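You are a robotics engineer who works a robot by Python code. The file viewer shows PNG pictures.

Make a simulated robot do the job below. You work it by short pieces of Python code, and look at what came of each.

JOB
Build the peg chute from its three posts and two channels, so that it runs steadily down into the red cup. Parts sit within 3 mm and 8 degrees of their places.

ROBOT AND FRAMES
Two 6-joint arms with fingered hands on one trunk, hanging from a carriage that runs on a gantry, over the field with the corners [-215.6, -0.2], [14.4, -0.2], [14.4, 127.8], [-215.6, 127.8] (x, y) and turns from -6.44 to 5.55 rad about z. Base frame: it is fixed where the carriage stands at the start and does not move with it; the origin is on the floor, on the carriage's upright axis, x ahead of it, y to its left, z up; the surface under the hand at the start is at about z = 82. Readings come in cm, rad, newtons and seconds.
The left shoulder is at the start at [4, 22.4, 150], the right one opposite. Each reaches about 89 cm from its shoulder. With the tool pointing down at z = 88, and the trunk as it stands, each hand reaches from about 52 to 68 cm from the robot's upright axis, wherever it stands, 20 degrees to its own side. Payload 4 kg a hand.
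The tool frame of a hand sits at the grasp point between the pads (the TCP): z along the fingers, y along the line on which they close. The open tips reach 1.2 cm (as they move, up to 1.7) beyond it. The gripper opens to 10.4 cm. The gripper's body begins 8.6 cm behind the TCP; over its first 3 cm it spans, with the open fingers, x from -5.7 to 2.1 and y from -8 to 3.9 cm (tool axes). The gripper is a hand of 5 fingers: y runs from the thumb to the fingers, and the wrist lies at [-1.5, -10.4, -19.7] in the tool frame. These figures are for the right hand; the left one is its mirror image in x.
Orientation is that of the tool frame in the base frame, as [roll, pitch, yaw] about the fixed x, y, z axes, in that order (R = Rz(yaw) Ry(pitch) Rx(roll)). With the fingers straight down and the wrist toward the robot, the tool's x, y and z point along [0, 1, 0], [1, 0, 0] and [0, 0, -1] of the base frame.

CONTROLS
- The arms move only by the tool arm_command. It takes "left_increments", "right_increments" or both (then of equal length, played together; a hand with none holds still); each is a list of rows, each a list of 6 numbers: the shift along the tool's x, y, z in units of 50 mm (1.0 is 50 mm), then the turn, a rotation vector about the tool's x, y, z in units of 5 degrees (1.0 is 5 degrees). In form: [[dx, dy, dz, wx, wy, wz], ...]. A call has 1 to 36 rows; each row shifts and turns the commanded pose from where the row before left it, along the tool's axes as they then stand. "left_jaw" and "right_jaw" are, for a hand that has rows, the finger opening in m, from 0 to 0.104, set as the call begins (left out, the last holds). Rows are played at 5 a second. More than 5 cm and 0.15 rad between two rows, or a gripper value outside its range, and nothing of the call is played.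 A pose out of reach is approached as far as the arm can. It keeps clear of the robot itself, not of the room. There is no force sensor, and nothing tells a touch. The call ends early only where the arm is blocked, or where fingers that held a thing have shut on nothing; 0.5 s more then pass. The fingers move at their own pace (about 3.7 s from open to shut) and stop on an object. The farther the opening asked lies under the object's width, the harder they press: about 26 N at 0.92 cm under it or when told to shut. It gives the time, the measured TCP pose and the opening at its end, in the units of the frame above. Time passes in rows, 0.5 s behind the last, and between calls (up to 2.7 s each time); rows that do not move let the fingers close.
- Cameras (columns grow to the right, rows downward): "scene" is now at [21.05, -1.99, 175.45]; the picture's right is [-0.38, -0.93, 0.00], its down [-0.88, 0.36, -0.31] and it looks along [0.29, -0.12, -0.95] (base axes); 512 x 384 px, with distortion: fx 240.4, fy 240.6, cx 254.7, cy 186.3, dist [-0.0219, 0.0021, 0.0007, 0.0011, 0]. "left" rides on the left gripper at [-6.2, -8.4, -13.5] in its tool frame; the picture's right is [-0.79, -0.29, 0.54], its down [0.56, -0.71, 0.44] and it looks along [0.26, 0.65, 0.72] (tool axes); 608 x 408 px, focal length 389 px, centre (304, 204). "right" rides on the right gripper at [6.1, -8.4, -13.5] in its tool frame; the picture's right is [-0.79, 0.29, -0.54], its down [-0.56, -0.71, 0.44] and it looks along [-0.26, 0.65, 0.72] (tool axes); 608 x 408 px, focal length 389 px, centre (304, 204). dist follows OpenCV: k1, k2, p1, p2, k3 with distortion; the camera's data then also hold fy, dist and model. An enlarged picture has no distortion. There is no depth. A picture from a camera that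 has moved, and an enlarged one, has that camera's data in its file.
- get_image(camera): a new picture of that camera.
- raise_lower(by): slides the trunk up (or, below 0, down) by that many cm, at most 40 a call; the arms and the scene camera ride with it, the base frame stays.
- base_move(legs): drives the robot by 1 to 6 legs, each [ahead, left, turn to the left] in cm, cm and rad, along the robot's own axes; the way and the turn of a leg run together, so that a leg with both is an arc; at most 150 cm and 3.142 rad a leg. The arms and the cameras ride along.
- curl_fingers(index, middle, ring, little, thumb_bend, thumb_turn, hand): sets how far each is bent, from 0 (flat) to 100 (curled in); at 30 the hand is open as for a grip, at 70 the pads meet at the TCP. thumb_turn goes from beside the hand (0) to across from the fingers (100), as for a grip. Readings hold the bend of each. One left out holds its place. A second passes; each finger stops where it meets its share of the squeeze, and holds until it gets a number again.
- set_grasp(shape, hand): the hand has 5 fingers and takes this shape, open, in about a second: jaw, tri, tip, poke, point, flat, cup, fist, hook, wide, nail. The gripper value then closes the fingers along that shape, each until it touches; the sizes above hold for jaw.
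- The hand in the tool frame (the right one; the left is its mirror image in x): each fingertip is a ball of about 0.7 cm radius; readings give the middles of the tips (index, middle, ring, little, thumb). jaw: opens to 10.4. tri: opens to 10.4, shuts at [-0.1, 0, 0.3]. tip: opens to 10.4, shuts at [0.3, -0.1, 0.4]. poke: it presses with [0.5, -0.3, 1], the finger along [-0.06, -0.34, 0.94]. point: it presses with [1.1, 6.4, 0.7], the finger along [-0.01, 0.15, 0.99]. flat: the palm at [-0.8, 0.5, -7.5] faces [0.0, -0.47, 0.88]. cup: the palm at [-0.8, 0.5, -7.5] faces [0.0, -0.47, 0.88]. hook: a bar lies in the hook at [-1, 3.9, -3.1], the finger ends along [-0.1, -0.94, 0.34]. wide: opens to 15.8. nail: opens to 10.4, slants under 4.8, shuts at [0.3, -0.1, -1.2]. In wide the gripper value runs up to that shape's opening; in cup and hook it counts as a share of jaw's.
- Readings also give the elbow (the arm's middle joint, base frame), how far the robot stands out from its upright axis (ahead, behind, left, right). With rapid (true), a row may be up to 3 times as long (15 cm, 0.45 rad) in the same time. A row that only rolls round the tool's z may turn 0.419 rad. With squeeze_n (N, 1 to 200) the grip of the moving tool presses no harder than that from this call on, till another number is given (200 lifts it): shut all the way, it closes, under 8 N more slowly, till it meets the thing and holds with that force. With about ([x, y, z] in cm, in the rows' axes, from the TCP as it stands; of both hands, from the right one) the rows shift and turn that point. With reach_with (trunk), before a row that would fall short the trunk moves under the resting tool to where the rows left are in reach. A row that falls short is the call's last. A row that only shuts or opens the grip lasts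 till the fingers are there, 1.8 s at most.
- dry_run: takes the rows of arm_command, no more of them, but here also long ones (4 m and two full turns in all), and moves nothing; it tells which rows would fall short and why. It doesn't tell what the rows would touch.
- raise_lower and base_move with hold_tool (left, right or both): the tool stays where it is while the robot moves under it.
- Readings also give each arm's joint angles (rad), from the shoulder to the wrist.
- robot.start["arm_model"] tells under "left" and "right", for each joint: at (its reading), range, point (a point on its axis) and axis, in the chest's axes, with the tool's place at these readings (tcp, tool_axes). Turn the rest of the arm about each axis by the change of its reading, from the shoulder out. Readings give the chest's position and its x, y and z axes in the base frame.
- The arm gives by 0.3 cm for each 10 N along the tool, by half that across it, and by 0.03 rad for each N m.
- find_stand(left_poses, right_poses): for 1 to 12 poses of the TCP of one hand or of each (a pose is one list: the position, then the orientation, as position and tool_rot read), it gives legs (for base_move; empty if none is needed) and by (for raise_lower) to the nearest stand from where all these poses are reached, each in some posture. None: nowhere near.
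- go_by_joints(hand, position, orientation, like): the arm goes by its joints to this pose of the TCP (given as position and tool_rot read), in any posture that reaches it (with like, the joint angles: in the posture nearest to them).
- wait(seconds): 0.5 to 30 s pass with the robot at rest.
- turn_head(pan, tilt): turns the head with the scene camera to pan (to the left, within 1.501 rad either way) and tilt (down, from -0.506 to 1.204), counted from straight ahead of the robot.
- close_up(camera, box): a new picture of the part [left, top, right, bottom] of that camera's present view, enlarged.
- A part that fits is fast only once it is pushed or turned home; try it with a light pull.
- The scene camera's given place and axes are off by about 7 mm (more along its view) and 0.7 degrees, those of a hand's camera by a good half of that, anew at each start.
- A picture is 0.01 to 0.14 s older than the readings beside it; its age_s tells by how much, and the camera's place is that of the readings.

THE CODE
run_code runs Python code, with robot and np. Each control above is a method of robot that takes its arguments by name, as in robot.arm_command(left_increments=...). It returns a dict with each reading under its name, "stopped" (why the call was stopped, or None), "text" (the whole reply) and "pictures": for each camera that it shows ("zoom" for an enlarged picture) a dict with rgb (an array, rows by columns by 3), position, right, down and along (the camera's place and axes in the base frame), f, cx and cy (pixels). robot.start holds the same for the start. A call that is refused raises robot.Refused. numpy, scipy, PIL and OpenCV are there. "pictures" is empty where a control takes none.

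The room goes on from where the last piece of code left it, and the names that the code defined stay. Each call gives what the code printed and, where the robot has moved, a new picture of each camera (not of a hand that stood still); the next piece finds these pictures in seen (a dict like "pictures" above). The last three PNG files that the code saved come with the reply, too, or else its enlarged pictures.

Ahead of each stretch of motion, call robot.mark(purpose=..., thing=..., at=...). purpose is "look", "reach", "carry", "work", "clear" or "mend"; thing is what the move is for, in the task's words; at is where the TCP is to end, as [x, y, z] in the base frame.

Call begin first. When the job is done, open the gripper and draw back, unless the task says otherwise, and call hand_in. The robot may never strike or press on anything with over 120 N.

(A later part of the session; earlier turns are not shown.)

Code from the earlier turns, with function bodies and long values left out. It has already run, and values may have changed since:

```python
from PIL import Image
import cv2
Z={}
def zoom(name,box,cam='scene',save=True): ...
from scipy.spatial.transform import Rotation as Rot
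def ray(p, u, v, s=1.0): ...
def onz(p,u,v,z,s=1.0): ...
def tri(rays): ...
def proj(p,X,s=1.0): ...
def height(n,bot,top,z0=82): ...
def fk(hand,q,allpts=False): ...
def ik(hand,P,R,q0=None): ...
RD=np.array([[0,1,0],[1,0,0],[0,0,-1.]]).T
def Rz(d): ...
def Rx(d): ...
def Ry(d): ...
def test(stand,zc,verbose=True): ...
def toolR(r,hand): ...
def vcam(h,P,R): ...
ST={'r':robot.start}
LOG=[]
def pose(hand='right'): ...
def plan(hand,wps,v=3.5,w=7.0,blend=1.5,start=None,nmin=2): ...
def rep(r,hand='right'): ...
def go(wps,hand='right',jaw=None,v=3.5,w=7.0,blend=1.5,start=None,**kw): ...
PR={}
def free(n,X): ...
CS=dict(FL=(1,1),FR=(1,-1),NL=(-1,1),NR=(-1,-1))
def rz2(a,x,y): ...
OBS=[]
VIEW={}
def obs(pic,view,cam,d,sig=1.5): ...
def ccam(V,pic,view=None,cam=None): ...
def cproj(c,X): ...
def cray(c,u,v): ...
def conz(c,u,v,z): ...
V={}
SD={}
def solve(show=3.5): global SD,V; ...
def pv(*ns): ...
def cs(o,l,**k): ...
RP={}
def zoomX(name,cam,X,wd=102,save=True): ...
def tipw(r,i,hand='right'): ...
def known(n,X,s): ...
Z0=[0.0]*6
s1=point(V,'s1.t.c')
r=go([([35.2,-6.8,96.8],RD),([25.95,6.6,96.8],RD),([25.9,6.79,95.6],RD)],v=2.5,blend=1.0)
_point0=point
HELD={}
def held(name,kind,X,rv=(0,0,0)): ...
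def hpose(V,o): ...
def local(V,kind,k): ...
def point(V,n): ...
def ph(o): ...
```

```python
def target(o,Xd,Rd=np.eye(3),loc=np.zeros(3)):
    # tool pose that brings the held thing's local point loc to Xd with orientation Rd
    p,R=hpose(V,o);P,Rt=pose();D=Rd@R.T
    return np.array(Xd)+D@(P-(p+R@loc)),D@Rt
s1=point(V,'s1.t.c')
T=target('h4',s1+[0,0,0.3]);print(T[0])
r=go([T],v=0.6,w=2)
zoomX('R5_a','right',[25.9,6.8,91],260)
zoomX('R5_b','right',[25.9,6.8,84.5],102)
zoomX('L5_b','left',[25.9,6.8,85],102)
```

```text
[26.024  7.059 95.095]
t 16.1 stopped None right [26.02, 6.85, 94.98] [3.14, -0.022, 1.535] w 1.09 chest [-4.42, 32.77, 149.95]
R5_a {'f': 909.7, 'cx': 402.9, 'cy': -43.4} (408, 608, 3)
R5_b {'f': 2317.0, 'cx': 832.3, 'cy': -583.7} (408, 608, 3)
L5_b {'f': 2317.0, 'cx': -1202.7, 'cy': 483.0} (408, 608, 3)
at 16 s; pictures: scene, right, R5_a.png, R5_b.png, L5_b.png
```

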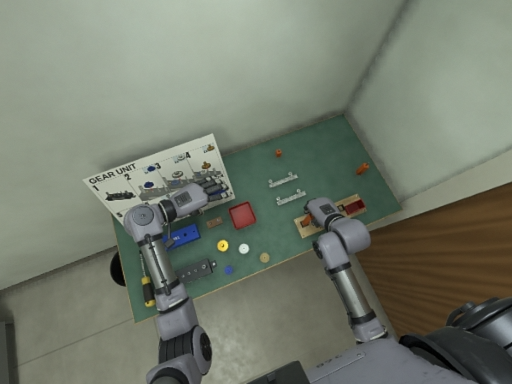

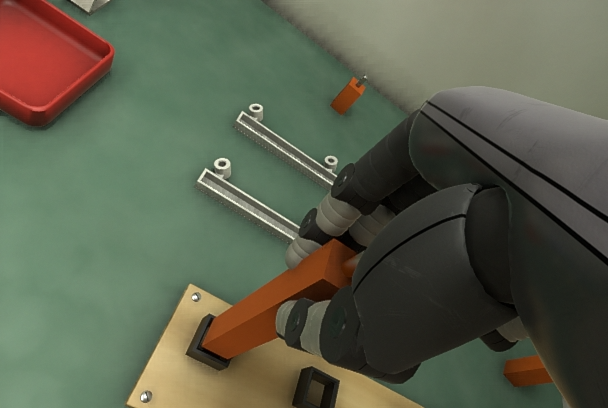

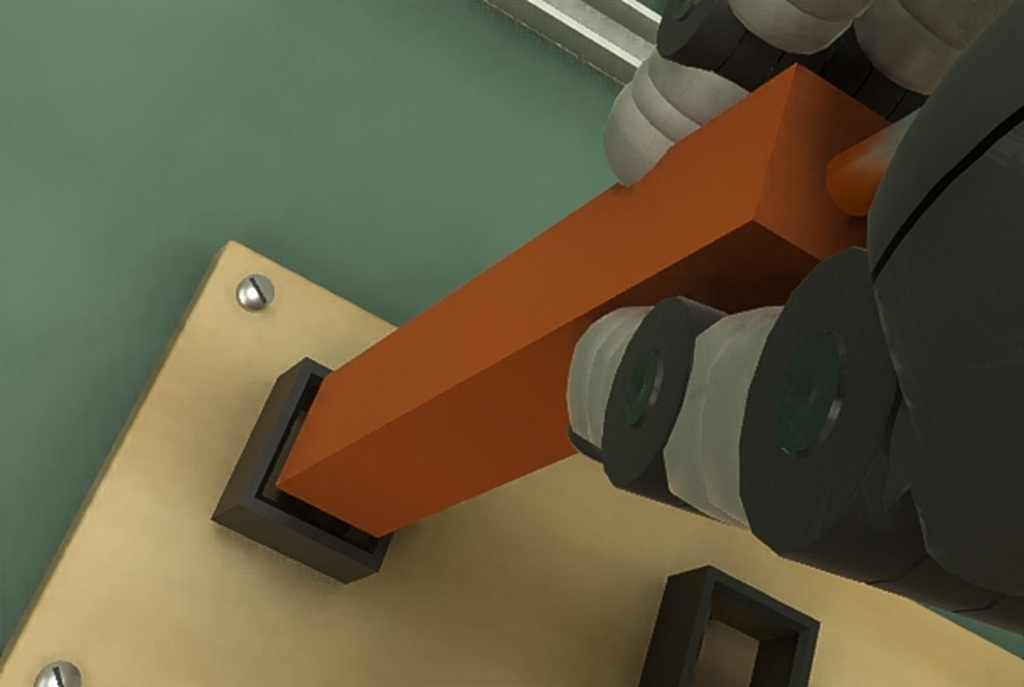

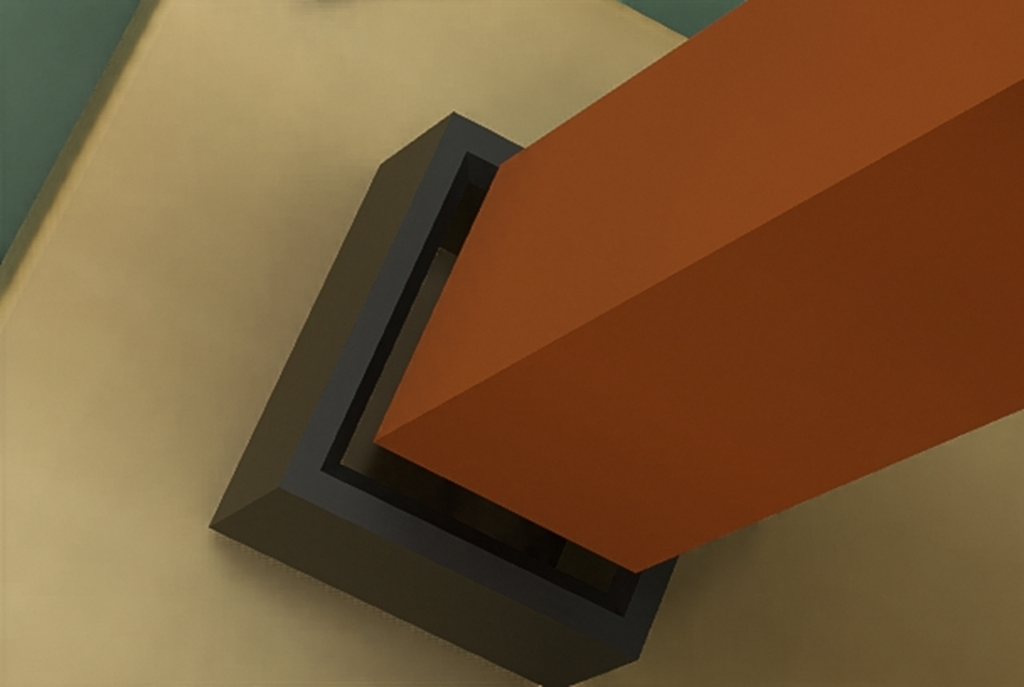

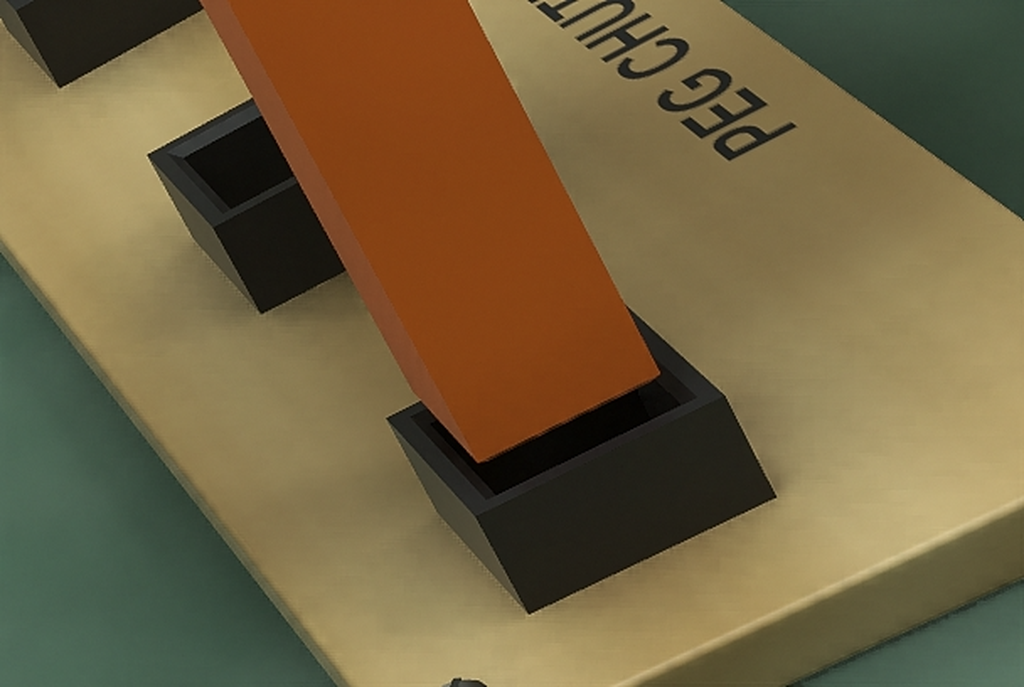

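```python
held('h5','B',[25.9,6.8,84.6])
obs('R5_a','R5','right',{**cs('h5','t',FL=(796,63),NL=(752,220)),'scFL':(255,292),'scNL':(58,681),**cs('s2','t',FL=(710,566),FR=(819,622))})
obs('R5_b','R5','right',{**cs('h5','b',FL=(499,166),NL=(373,441),NR=(636,573)),**cs('s1','t',FL=(454,112),NL=(280,486),NR=(639,659)),**cs('s1','b',FL=(381,164),NL=(208,526))},2)
obs('L5_b','L1','left',{**cs('h5','b',FL=(478,463),NL=(661,374)),**cs('s1','t',FR=(386,418),NL=(725,395),FL=(477,515)),**cs('s1','b',NL=(777,496),FL=(529,614)),**cs('s2','t',FR=(147,155),FL=(215,227)),**cs('s2','b',FL=(261,314))},2)
solve();ph('h5');print(point(V,'s1.t.c'),point(V,'s1.t.c')-hpose(V,'h5')[0])
pv(*[n for n in PR if n.split('_')[0] in('R5','R4')])
print(LOG[-2]['right_joint angles'],LOG[-1]['right_joint angles'])
```

```text
rms 0.6639258776212602
h5 pos [25.883  6.773 84.696] rot [ 0.049 -0.114 -0.285] ± [0.153 0.155 0.326]
[25.863  6.776 84.333] [-0.02   0.003 -0.362]
R4_t0=-0.031±0.047, R4_r0=0.001±0.002, R4_t1=-0.029±0.045, R4_r1=-0.001±0.002, R4_t2=0.100±0.051, R4_r2=-0.000±0.002, R5_t0=0.088±0.054, R5_r0=-0.001±0.002, R5_t1=0.050±0.048, R5_r1=0.002±0.002, R5_t2=0.015±0.046, R5_r2=-0.002±0.002
[-0.536, -0.054, 0.0, 2.098, -0.026, -0.916, -0.035] [-0.531, -0.049, 0.0, 2.068, -0.03, -0.888, 0.016]
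at 16 s; pictures: none, as the robot has not moved
```

```python
def estpose(view,pic):
    r=RP[pic];P=np.array(r['right_position']);R=toolR(r,'right');p=Z[pic];M=np.array([p['right'],p['down'],p['along']]).T
    t=M@np.array([V[f'{view}_t{i}'] for i in range(3)]);D=Rot.from_rotvec(M@np.array([V[f'{view}_r{i}'] for i in range(3)])).as_matrix()
    return p['position']+t+D@(P-p['position']),D@R
CMD=list(estpose('R5','R5_a'));print(CMD[0],Rot.from_matrix(CMD[1]).as_euler('xyz'))
def pose(hand='right'):
    if hand=='right':return np.array(CMD[0],float),np.array(CMD[1])
    r=ST['r'];return np.array(r[hand+'_position'],float),toolR(r,hand)
def go(wps,jaw=None,v=3.5,w=7.0,blend=1.5,pre=0,post=0,**kw):
    rows,tr=plan('right',wps,v,w,blend)
    a={'right_increments':[Z0]*pre+rows+[Z0]*post}
    if jaw is not None:a['right_jaw']=jaw/100
    r=rep(robot.arm_command(**a,**kw))
    CMD[0]=np.array(wps[-1][0],float)
    for _,b in wps:
        if b is not None:CMD[1]=b
    print('   rows',len(rows),'read-cmd',np.array(r['right_position'])-CMD[0],Rot.from_matrix(toolR(r,'right')@CMD[1].T).as_rotvec(),r['right_fingertips'][:2],r['right_fingertips'][4])
    return r
robot.mark(purpose='work',thing='tall post pressed into the left socket',at=[float(x) for x in CMD[0]+[0,0,-1.95]])
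r=go([(CMD[0]+[-0.02,0,-1.95],None)],v=0.45)
zoomX('R6_a','right',[25.9,6.8,89.5],260)
zoomX('L6_a','left',[25.9,6.8,90],230)
```

```text
[26.017  6.706 95.012] [ 3.14  -0.019  1.535]
t 17.8 stopped None right [26.12, 6.84, 93.16] [3.136, -0.021, 1.533] w 1.0 chest [-4.41, 32.74, 149.96]
   rows 7 read-cmd [0.123 0.134 0.098] [ 0.002 -0.004 -0.002] [[0.64, 1.3, 0.52], [-1.06, 0.92, 0.24]] [-0.04, -1.4, 0.26]
R6_a {'f': 909.5, 'cx': 405.2, 'cy': -35.3} (408, 608, 3)
L6_a {'f': 1027.9, 'cx': -195.3, 'cy': 427.3} (408, 608, 3)
at 18 s; pictures: scene, right, R6_a.png, L6_a.png
```

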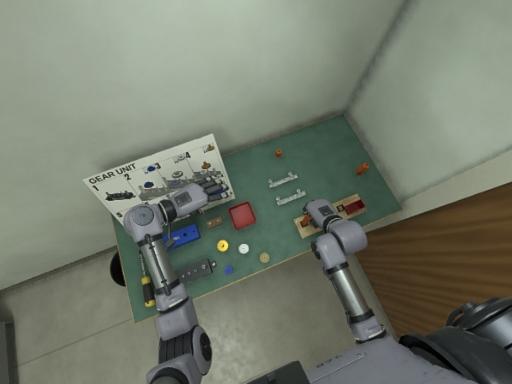

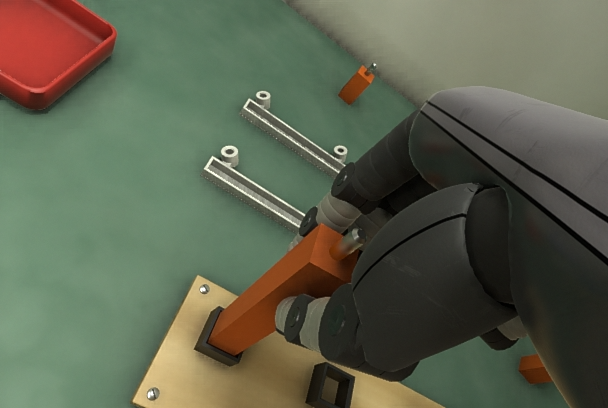

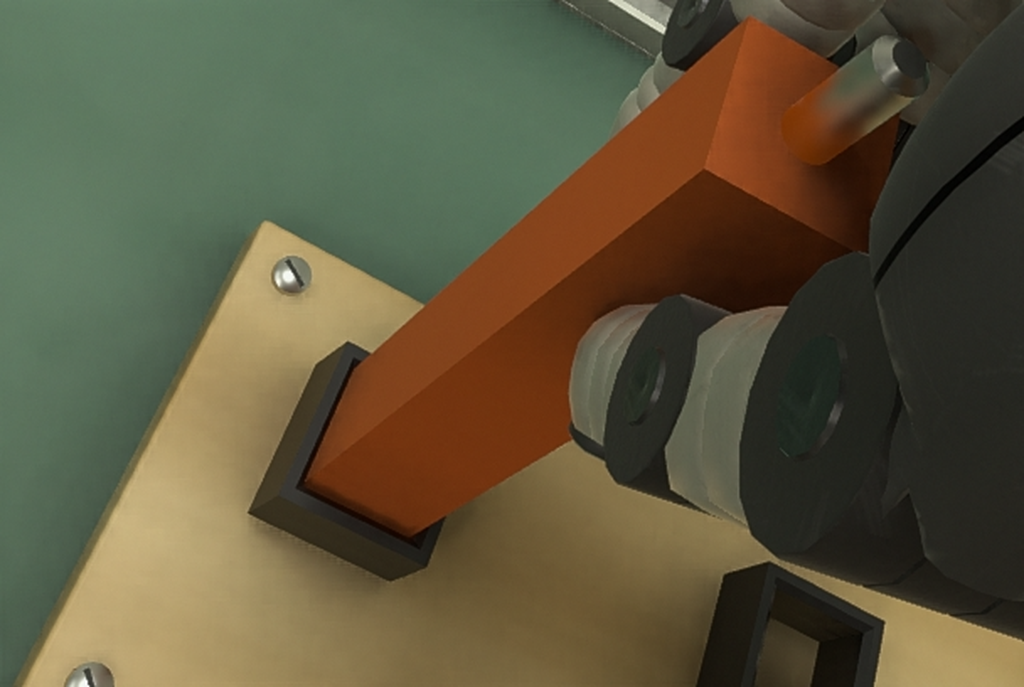

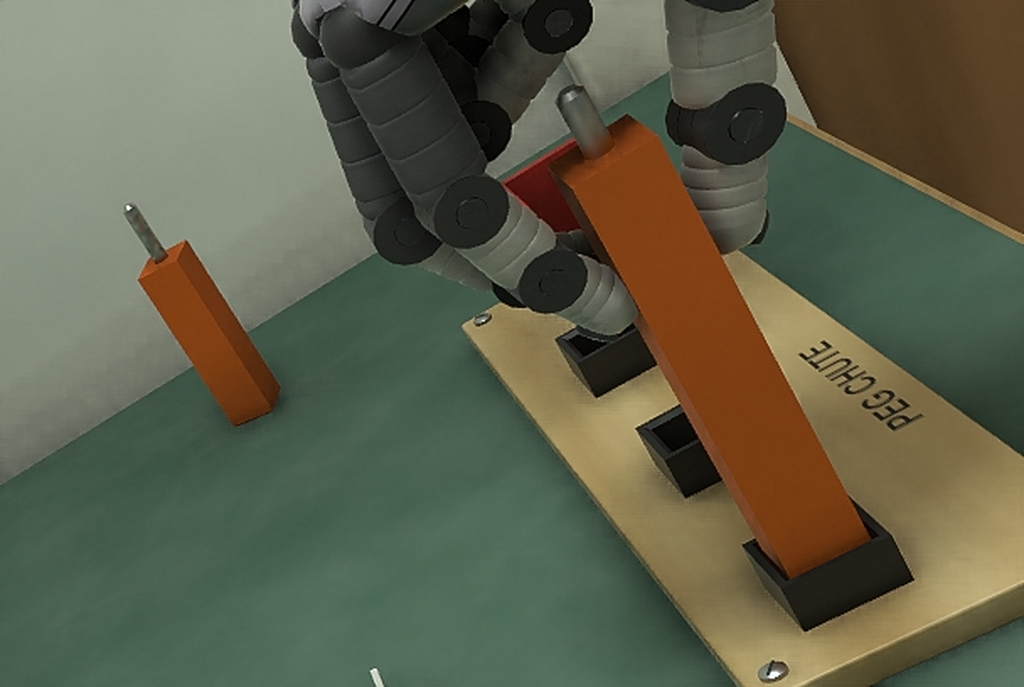

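```python
def obs(pic,view,cam,d,sig=1.5):
    VIEW[pic]=(view,cam)
    for i in range(3):
        PR.setdefault(f'{view}_t{i}',(0,0.09));PR.setdefault(f'{view}_r{i}',(0,0.003))
    for n,uv in d.items():OBS.append((pic,n,np.array(uv,float),sig))
held('h6','B',[25.9,6.8,83.6])
obs('R6_a','R6','right',{**cs('h6','t',FL=(749,16),NL=(705,168)),'h6.pin':(908,62),'scFL':(291,275),'scNL':(90,683),**cs('s2','t',FL=(771,562),FR=(884,621)),**cs('s1','t',FL=(349,341),NL=(281,494),NR=(426,566)),**cs('s1','b',NL=(248,512),NR=(391,580))})
obs('L6_a','L1','left',{**cs('h6','t',FL=(572,188),NL=(659,137),NR=(628,114),FR=(547,166))})
solve();ph('h6');print(point(V,'s1.t.c'),point(V,'s1.t.c')-hpose(V,'h6')[0]);print(estpose('R6','R6_a')[0],CMD[0])
zoomX('R6_b','right',[25.9,6.8,84.5],102)
zoomX('L6_b','left',[25.9,6.8,85],102)
```

```text
rms 0.6549652529151913
h6 pos [26.052  6.782 83.041] rot [-2.811  0.27   0.323] ± [0.655 0.678 0.567]
[25.864  6.777 84.337] [-0.188 -0.005  1.296]
[26.145  6.834 93.121] [25.997  6.706 93.062]
R6_b {'f': 2317.0, 'cx': 786.5, 'cy': -537.2} (408, 608, 3)
L6_b {'f': 2317.0, 'cx': -1202.7, 'cy': 481.3} (408, 608, 3)
at 18 s; pictures: R6_b.png, L6_b.png
```

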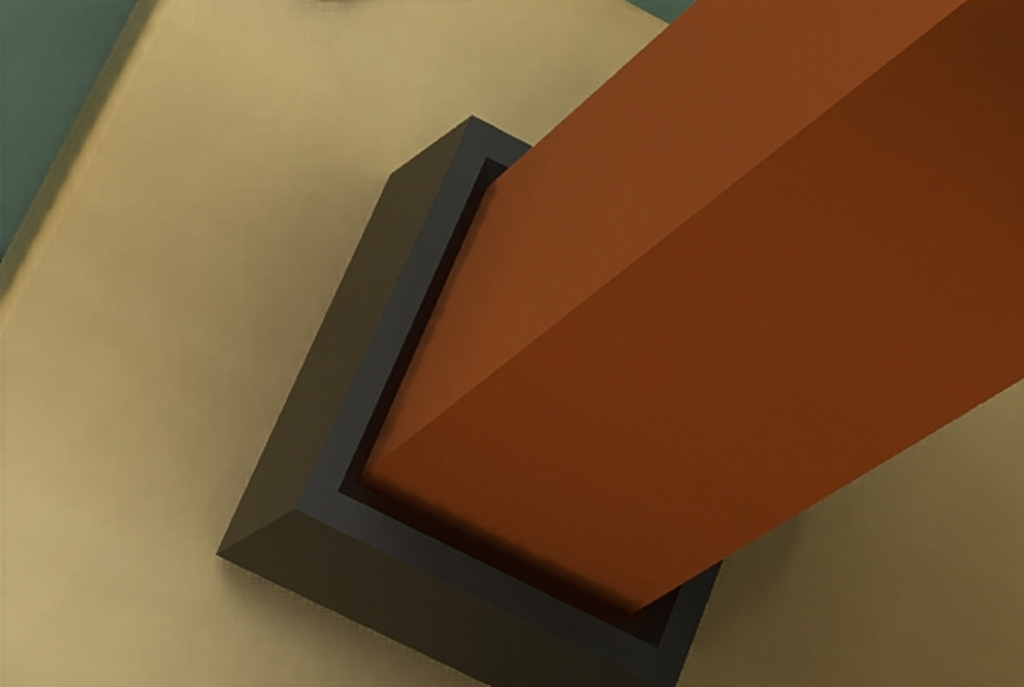

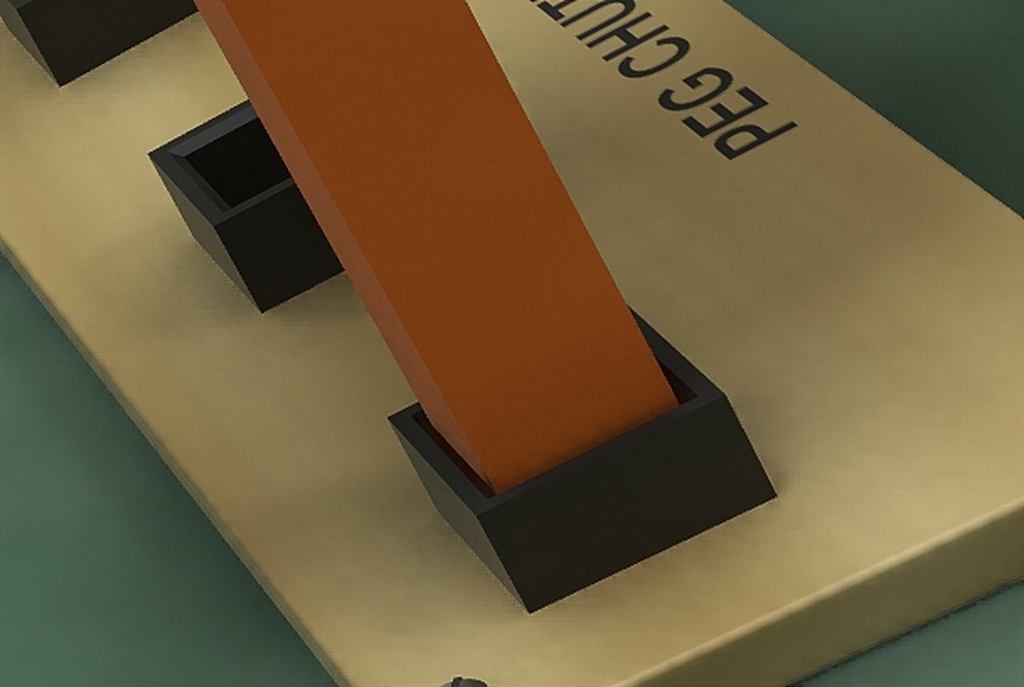

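```python
robot.mark(purpose='clear',thing='tall post',at=[26,6.7,101])
r=rep(robot.arm_command(right_increments=[Z0],right_jaw=0.04))
zoomX('R7_a','right',[25.9,6.8,89.5],260)
zoomX('L7_a','left',[25.9,6.8,90],230)
```

```text
t 19.3 stopped None right [25.9, 6.9, 93.18] [3.138, -0.023, 1.536] w 4.14 chest [-4.41, 32.77, 149.95]
R7_a {'f': 909.5, 'cx': 400.1, 'cy': -35.3} (408, 608, 3)
L7_a {'f': 1028.3, 'cx': -195.6, 'cy': 428.0} (408, 608, 3)
at 20 s; pictures: scene, right, R7_a.png, L7_a.png
```

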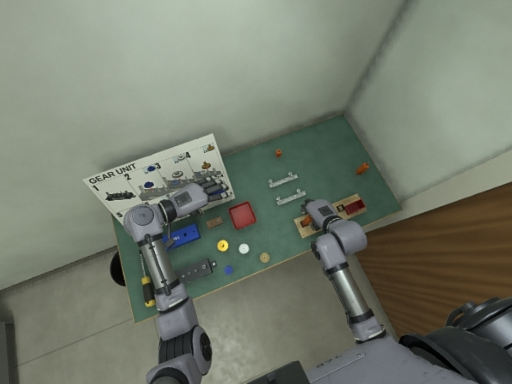

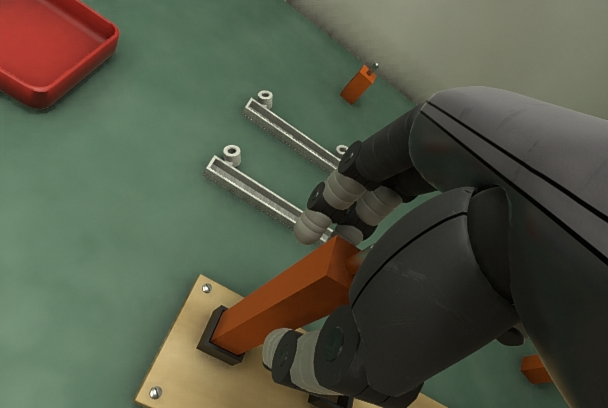

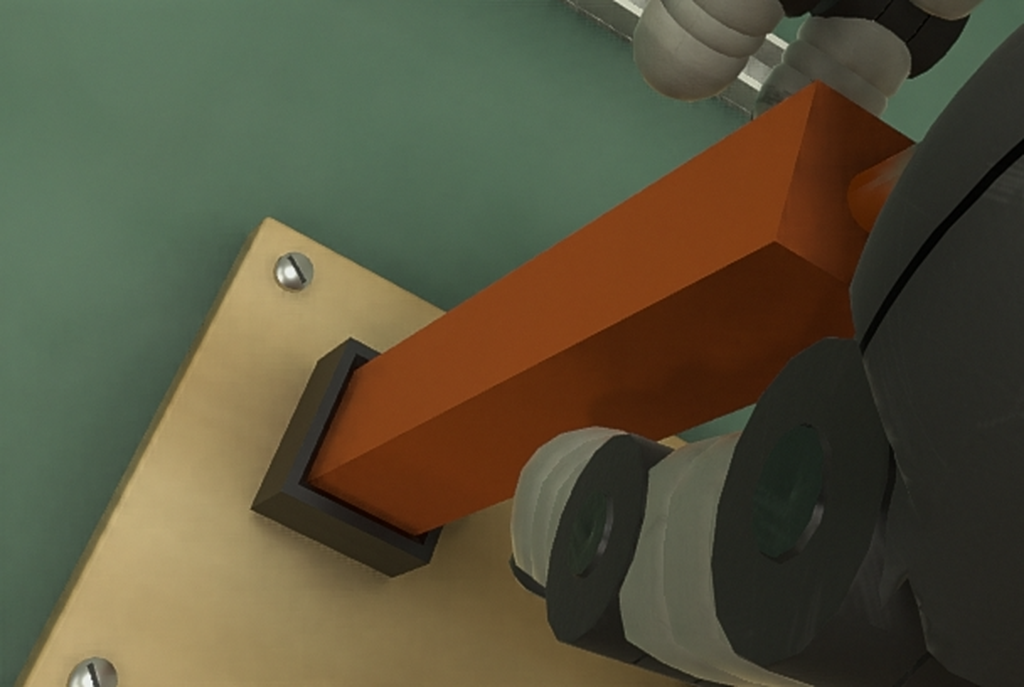

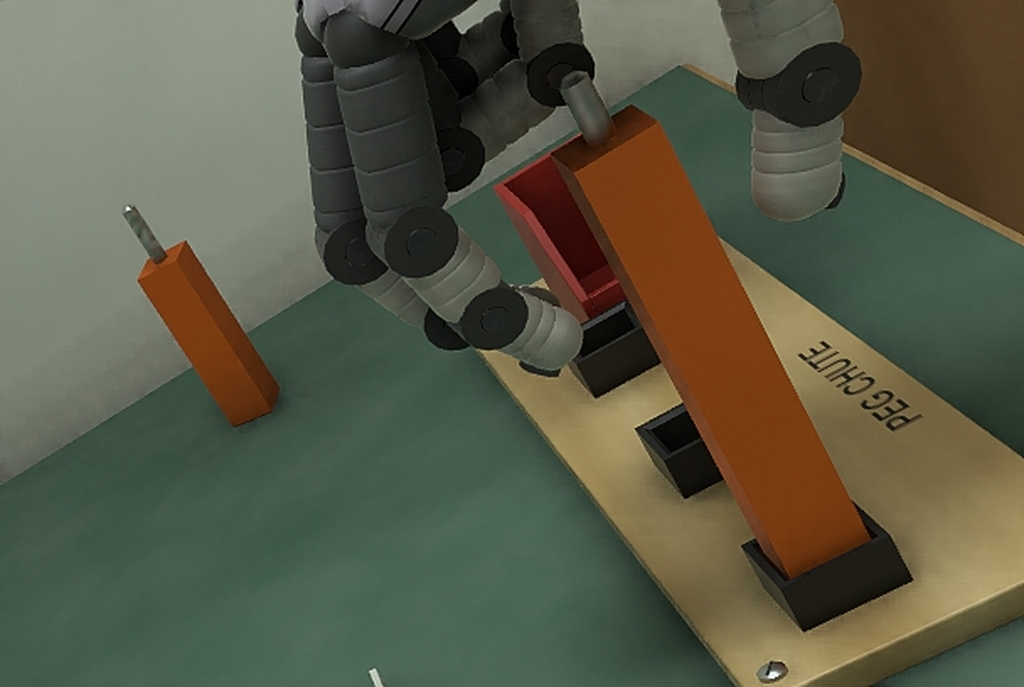

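```python
def placed(name,kind,X):
    held(name,kind,X)
    for i in (0,1):PR[f'{name}_p{i}']=(X[i],0.06)
placed('PB','B',[25.864,6.777,83])
obs('R7_a','R7','right',{**cs('PB','t',FL=(817,80),NL=(774,241)),'scFL':(293,271),'scNL':(93,679),**cs('s1','t',FL=(352,337),NL=(284,491),NR=(429,562)),**cs('s1','b',NL=(250,508),NR=(393,577))})
obs('L7_a','L1','left',{**cs('PB','t',FL=(574,172),NL=(659,121),NR=(632,104),FR=(551,155))})
solve();ph('PB');print(point(V,'PB.pin'));pv('Cx','Cy','Ca','bz')
RC=Rz(V['Ca'])@RD
gC=np.array([V['Cx'],V['Cy'],88.2])+RC@np.array([0.2,0,0])
robot.mark(purpose='reach',thing='middle post',at=[float(x) for x in gC])
r=go([([26,6.5,99.3],None),(gC+[-0.5,1.5,9.5],RC),(gC+[0,0,6],RC)],blend=1.2)
zoomX('R8_a','right',[36.7,-23.9,88],200)
zoomX('L8_a','left',[36.7,-23.9,90],130)
```

```text
rms 0.6471791486198812
PB pos [25.872  6.778 82.94 ] rot [ 0.757 -0.289  0.142] ± [0.383 0.328 0.554]
[25.799  6.586 97.479]
Cx=36.737±0.057, Cy=-23.923±0.067, Ca=-21.200±0.399, bz=82.950±0.059
t 23.1 stopped None right [36.76, -23.57, 94.02] [-3.141, -0.006, 1.2] w 4.04 chest [-4.42, 32.76, 149.95]
   rows 14 read-cmd [-0.049  0.166 -0.18 ] [ 0.006 -0.002 -0.001] [[0.73, 2.68, 0.39], [-1.01, 2.82, 0.43]] [0.01, -2.78, 0.37]
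R8_a {'f': 1182.6, 'cx': 476.4, 'cy': -148.3} (408, 608, 3)
L8_a {'f': 1818.0, 'cx': -203.5, 'cy': 698.7} (408, 608, 3)
at 23 s; pictures: scene, right, R8_a.png, L8_a.png
```

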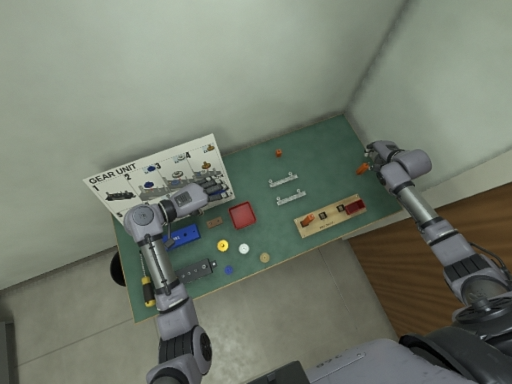

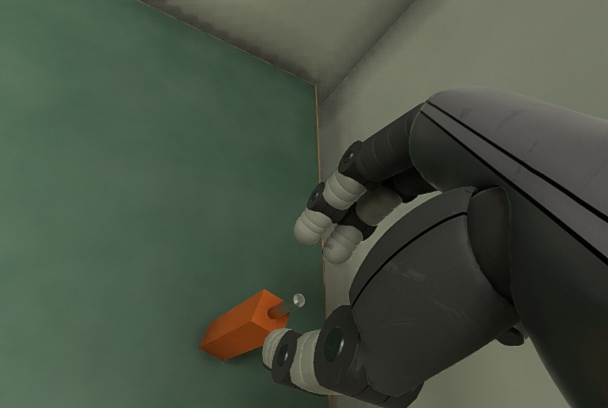

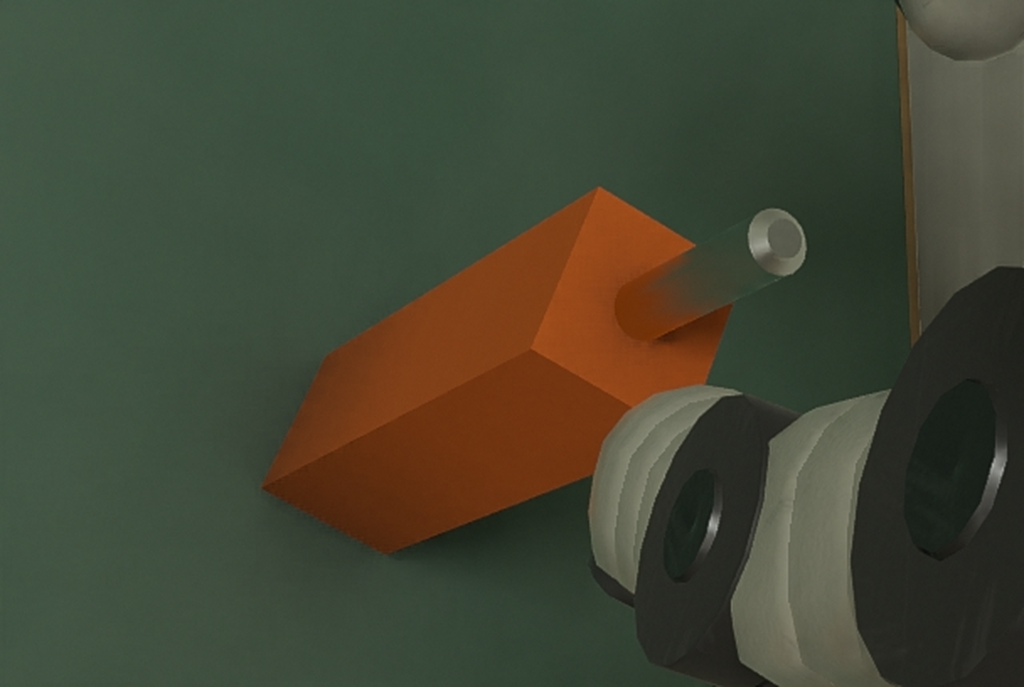

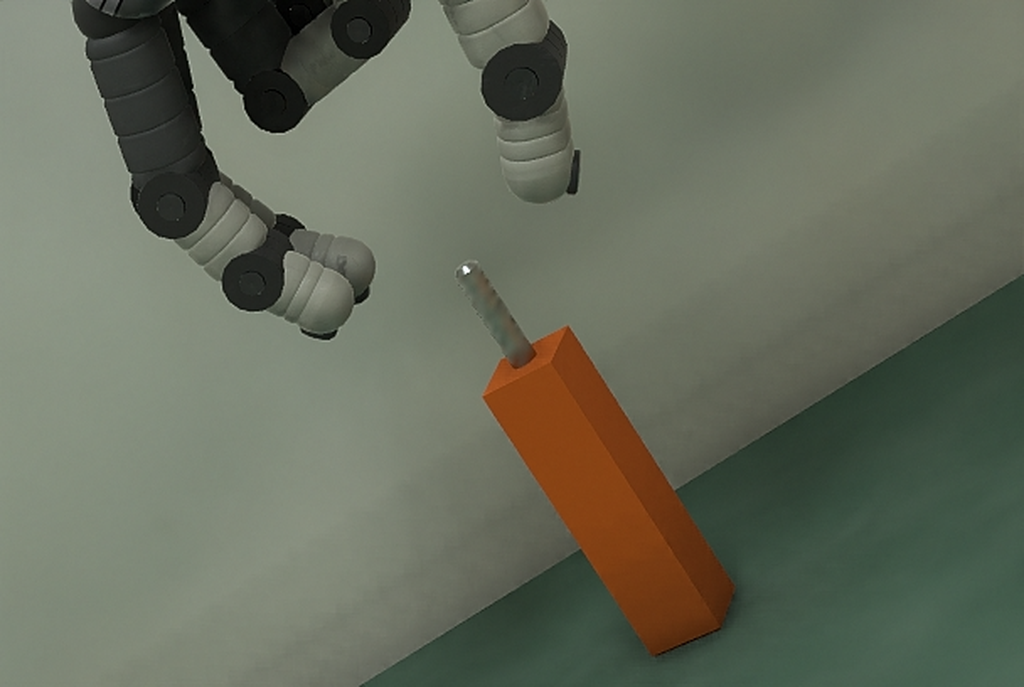

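```python
r8=ST['r']
obs('R8_a','R8','right',{**cs('C','t',FL=(599,186),NL=(531,349)),**cs('C','b',FL=(327,356),NL=(262,488),NR=(387,555)),'C.pin':(784,239)})
obs('L8_a','L1','left',{**cs('C','t',FL=(483,397),NL=(551,364),NR=(568,325)),**cs('C','b',FL=(653,656),NL=(720,628),NR=(735,589))})
solve();pv('Cx','Cy','Ca','zt');e=estpose('R8','R8_a');print(e[0],CMD[0],Rot.from_matrix(e[1]@CMD[1].T).as_rotvec())
print('tips in left view',cproj(ccam(V,'L8_a'),[e[0]+e[1]@np.array(r8['right_fingertips'][i]) for i in(0,1,4)]))
print('post in tool',e[1].T@(np.array([V['Cx'],V['Cy'],88])-e[0]))
zoomX('S8_a','scene',[25,4,90],60)
zoomX('L8_b','left',[25.9,6.8,90.5],200)
```

```text
rms 0.6478422421234757
Cx=36.748±0.054, Cy=-23.943±0.064, Ca=-21.079±0.297, zt=82.118±0.059
[ 36.696 -23.524  93.993] [ 36.809 -23.736  94.2  ] [ 0.008 -0.    -0.001]
tips in left view [[334.655 299.852]
 [351.383 269.947]
 [550.039 169.262]]
post in tool [-0.416  0.217  5.99 ]
S8_a {'f': 2044.2, 'cx': -252.8, 'cy': -42.9} (384, 512, 3)
L8_b {'f': 1182.6, 'cx': -316.2, 'cy': 473.3} (408, 608, 3)
at 23 s; pictures: S8_a.png, L8_b.png
```

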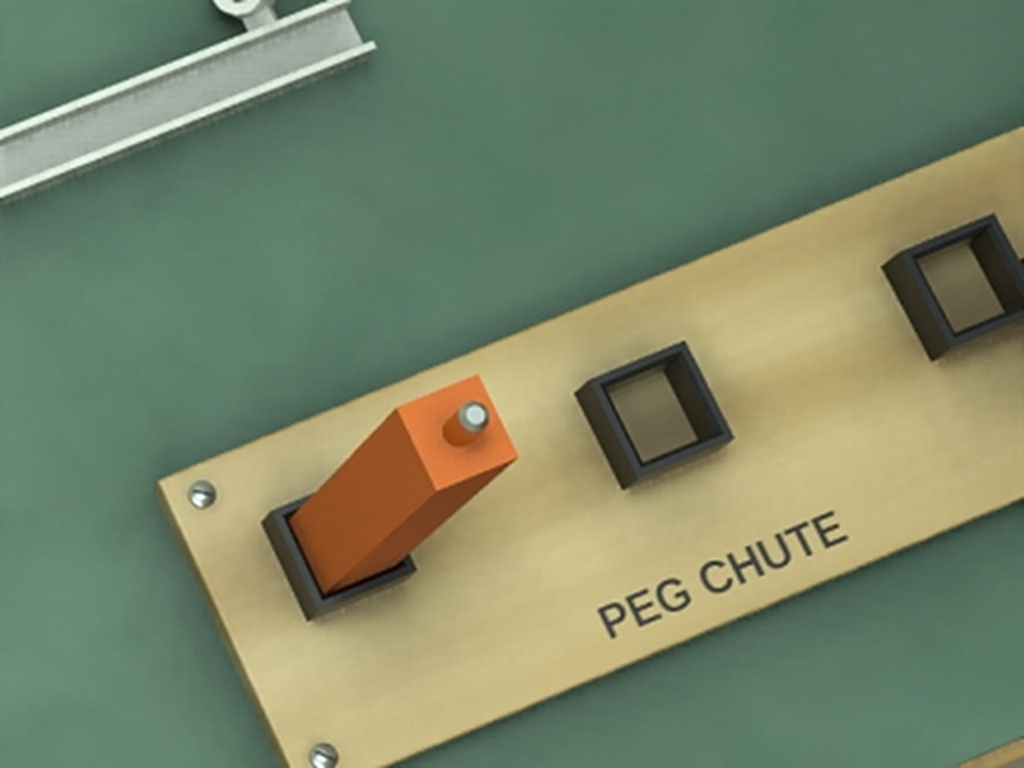

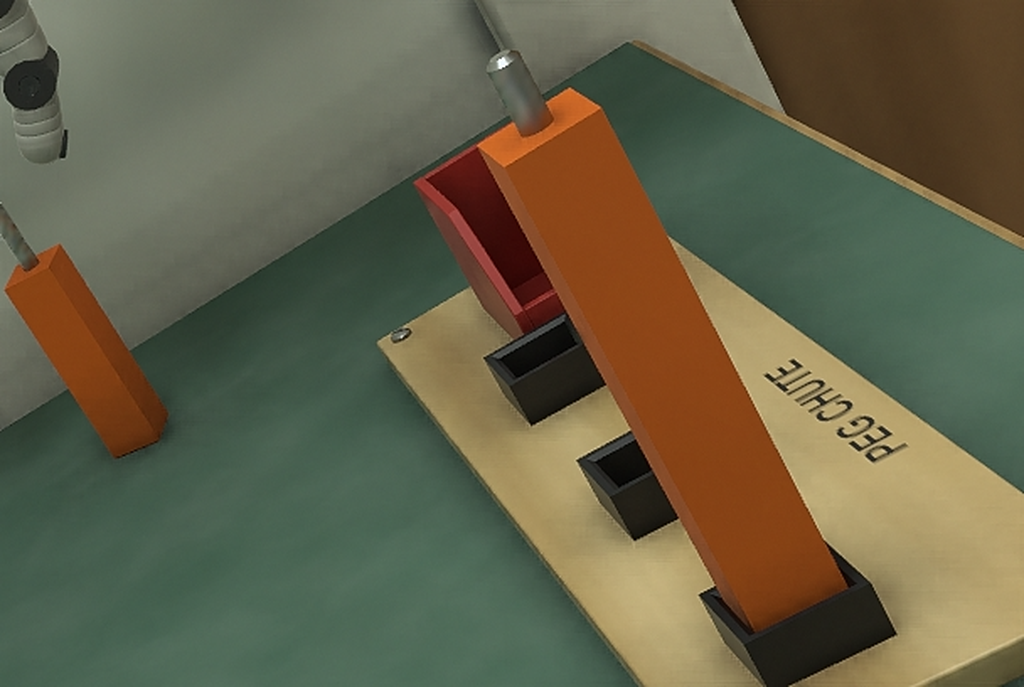

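```python
_point1=point
VP={'R2':'R2_a','R8':'R8_a','R7':'R7_a','R4':'R4_a','R6':'R6_a'}
def estposeV(V,view):
    pic=VP[view];r=RP[pic];P=np.array(r['right_position']);R=toolR(r,'right');p=Z[pic];M=np.array([p['right'],p['down'],p['along']]).T
    t=M@np.array([V[f'{view}_t{i}'] for i in range(3)]);D=cv2.Rodrigues(M@np.array([V[f'{view}_r{i}'] for i in range(3)]))[0]
    return p['position']+t+D@(P-p['position']),D@R
def point(V,n):
    k=n.split('.')
    if k[0]=='tip':
        P,R=estposeV(V,k[1]);return P+R@np.array(RP[VP[k[1]]]['right_fingertips'][int(k[2])])
    return _point1(V,n)
def fixpose():
    for pic,(view,cam) in VIEW.items():
        ref={'L1':'L1_base','S1':'S1_a'}.get(view)
        if ref:
            for k in('position','right','down','along'):Z[pic][k]=Z[ref][k]
print([(p,Z[p]['position'],Z[p]['along']) for p in Z if p[0]=='L' and p[1]!='0'][::3])
OBS[:]=[o for o in OBS if o[1] not in('ti2','tm2','tt2')]
obs('R2_tips','R2','right',{'tip.R2.0':(336,308),'tip.R2.1':(587,484)},10)
obs('L2_a','L1','left',{'tip.R2.0':(316,474),'tip.R2.4':(705,182)},5)
obs('L8_b','L1','left',{**cs('PB','t',FL=(505,168),NL=(602,108),NR=(571,88),FR=(478,146)),'PB.pin':(502,56),**cs('s1','t',FR=(699,595)),**cs('s1','b',NL=(896,635)),**cs('s3','t',FR=(484,358)),**cs('s2','t',FR=(576,461)),'scFR':(401,334)})
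obs('S8_a','S1','scene',{**cs('PB','t',FL=(398,408),FR=(479,375),NR=(517,458),NL=(437,491)),'PB.pin':(475,416),'scFL':(202,494),'scNL':(322,756),**cs('s2','t',FR=(685,341),NR=(734,438))},2)
fixpose();solve();ph('PB');print(point(V,'PB.pin'))
def overlay(pic,view,cam,pts=(),balls=(),lines=(),out=None):
    if view in('L1','S1'):
        ref={'L1':'L1_base','S1':'S1_a'}[view]
        for k in('position','right','down','along'):Z[pic][k]=Z[ref][k]
    c=ccam(V,pic,view,cam);im=np.array(Image.open(pic+'.png').convert('RGB'))
    def ip(X):return tuple(int(round(x*16)) for x in cproj(c,X))
    for X,rad in balls:
        d=(np.array(X)-c[0])@c[1][:,2];cv2.circle(im,ip(X),int(rad*c[2]*c[5]/d*16),(255,0,255),1,cv2.LINE_AA,4)
    for X in pts:cv2.circle(im,ip(X),40,(0,255,255),1,cv2.LINE_AA,4)
    for Ln in lines:
        for a,b in zip(Ln[:-1],Ln[1:]):cv2.line(im,ip(a),ip(b),(0,255,255),1,cv2.LINE_AA,4)
    Image.fromarray(im).save(out or pic+'_o.png')
def tipb(view):return [(point(V,f'tip.{view}.{i}'),rad) for i,rad in((0,.72),(1,.72),(4,.85))]
overlay('L8_a','L1','left',balls=tipb('R8'));overlay('L2_a','L1','left',balls=tipb('R2'));overlay('L7_a','L1','left',balls=tipb('R7'))
```

```text
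[('L1_base', array([ 32.19,  47.5 , 111.  ]), array([ 0.411, -0.851, -0.328])), ('L1_A', array([ 32.19,  47.5 , 111.  ]), array([ 0.411, -0.851, -0.328])), ('L4_a', array([ 32.19,  47.54, 111.01]), array([ 0.411, -0.851, -0.328])), ('L6_b', array([ 32.19,  47.5 , 111.01]), array([ 0.411, -0.851, -0.327])), ('L8_b', array([ 32.18,  47.53, 111.01]), array([ 0.411, -0.851, -0.328]))]
rms 0.7132838637590522
  out S1_a s1.t.FL [-5.895 -0.15 ]
PB pos [25.849  6.787 83.004] rot [-0.144 -0.192  0.156] ± [0.334 0.287 0.42 ]
[25.801  6.824 97.543]
at 23 s; pictures: L8_a_o.png, L2_a_o.png, L7_a_o.png
```

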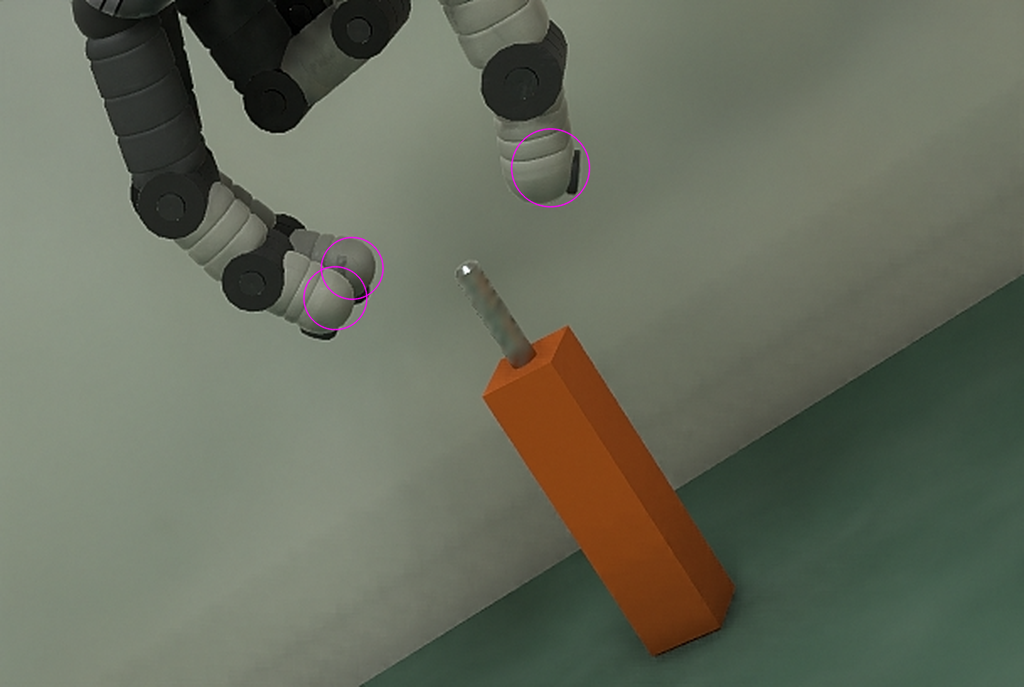

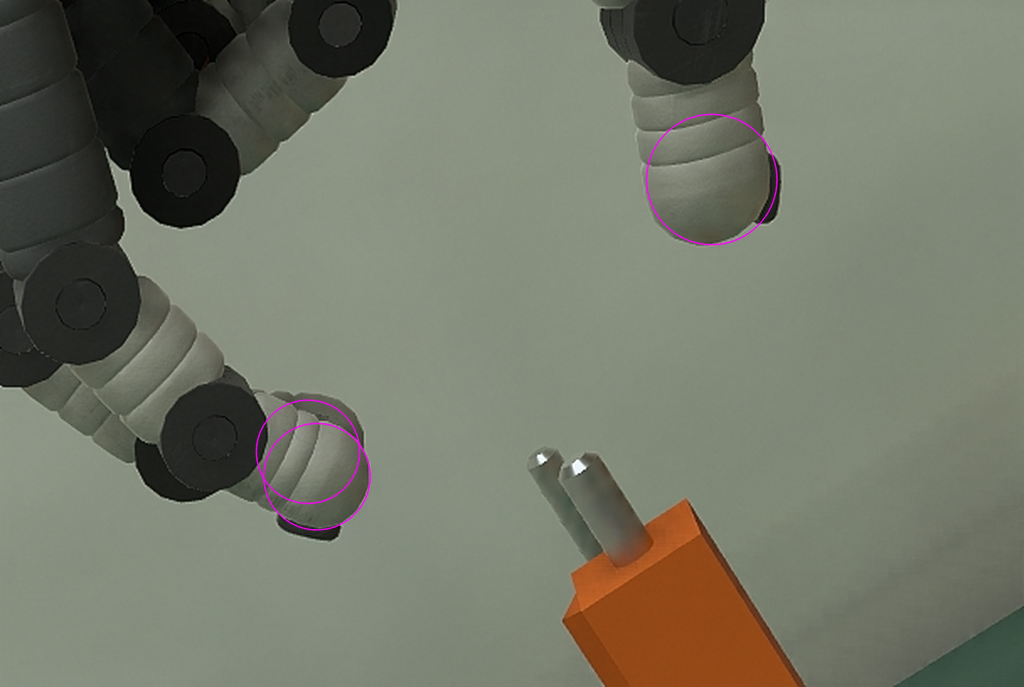

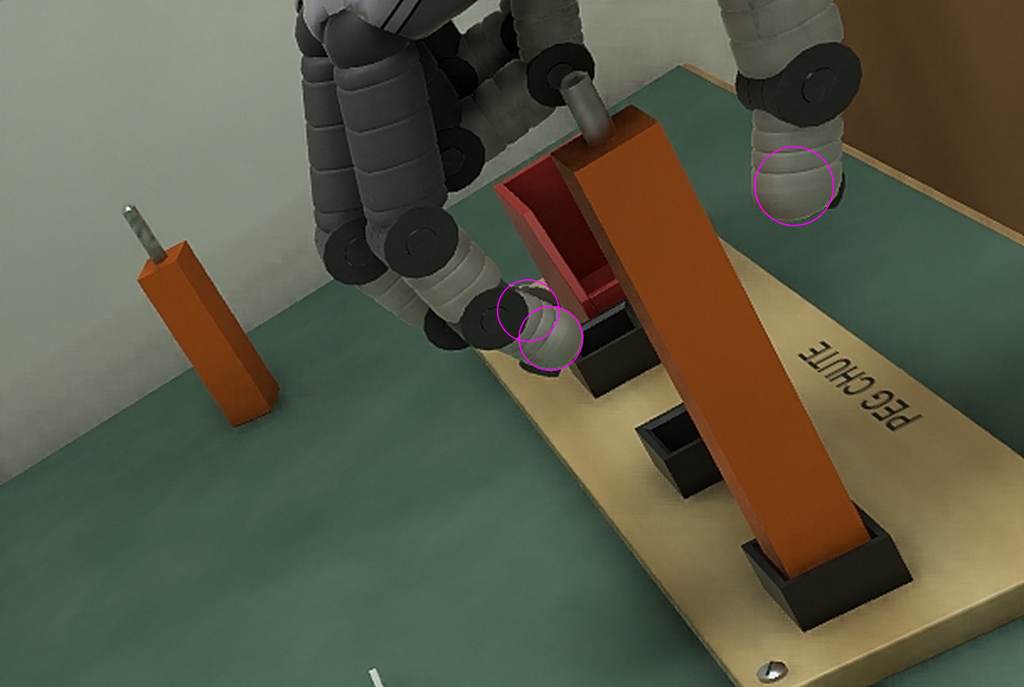

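```python
obs('L8_a','L1','left',{'tip.R8.0':(323,302),'tip.R8.1':(344,267),'tip.R8.4':(540,165)},3)
obs('L7_a','L1','left',{'tip.R7.0':(551,339),'tip.R7.4':(793,181)},3)
solve();pv('Cx','Cy','Ca','zt');e=estposeV(V,'R8');print(e[0],CMD[0],Rot.from_matrix(e[1]@CMD[1].T).as_rotvec())
print('post in tool',e[1].T@(np.array([V['Cx'],V['Cy'],88])-e[0]))
CMD[0]=e[0]
gC=np.array([V['Cx'],V['Cy'],88.2])+RC@np.array([0.17,0,0])
r=go([(gC,RC)],jaw=3.0,v=2)
r=rep(robot.arm_command(right_increments=[Z0],right_jaw=0.0,squeeze_n=9))
print(r['right_fingertips'],r['right_bend'])
zoomX('R9_a','right',[36.7,-23.9,87],200)
```

```text
rms 0.7376055280785861
  out S1_a s1.t.FL [-5.902 -0.17 ]
Cx=36.686±0.055, Cy=-23.926±0.070, Ca=-21.102±0.297, zt=82.051±0.058
[ 36.673 -23.563  94.02 ] [ 36.809 -23.736  94.2  ] [ 0.009 -0.    -0.002]
post in tool [-0.381  0.162  6.017]
t 24.5 stopped None right [36.94, -23.73, 88.44] [-3.14, -0.005, 1.199] w 3.17 chest [-4.42, 32.76, 149.95]
   rows 5 read-cmd [0.192 0.038 0.24 ] [ 0.005 -0.    -0.002] [[0.82, 2.24, 0.32], [-1.08, 2.17, 0.35]] [0.03, -2.22, 0.32]
t 26.2 stopped None right [36.93, -23.72, 88.4] [-3.14, -0.005, 1.199] w 1.46 chest [-4.41, 32.76, 149.95]
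[[0.71, 1.23, 0.43], [-0.91, 1.3, 0.42], [-2.57, -0.7, -6.01], [-4.27, -0.9, -6.54], [-0.06, -1.48, 0.19]] [66.0, 66.0, 98.0, 99.0, 63.0, 100.0]
R9_a {'f': 1182.6, 'cx': 345.3, 'cy': -79.6} (408, 608, 3)
at 26 s; pictures: scene, right, R9_a.png
```

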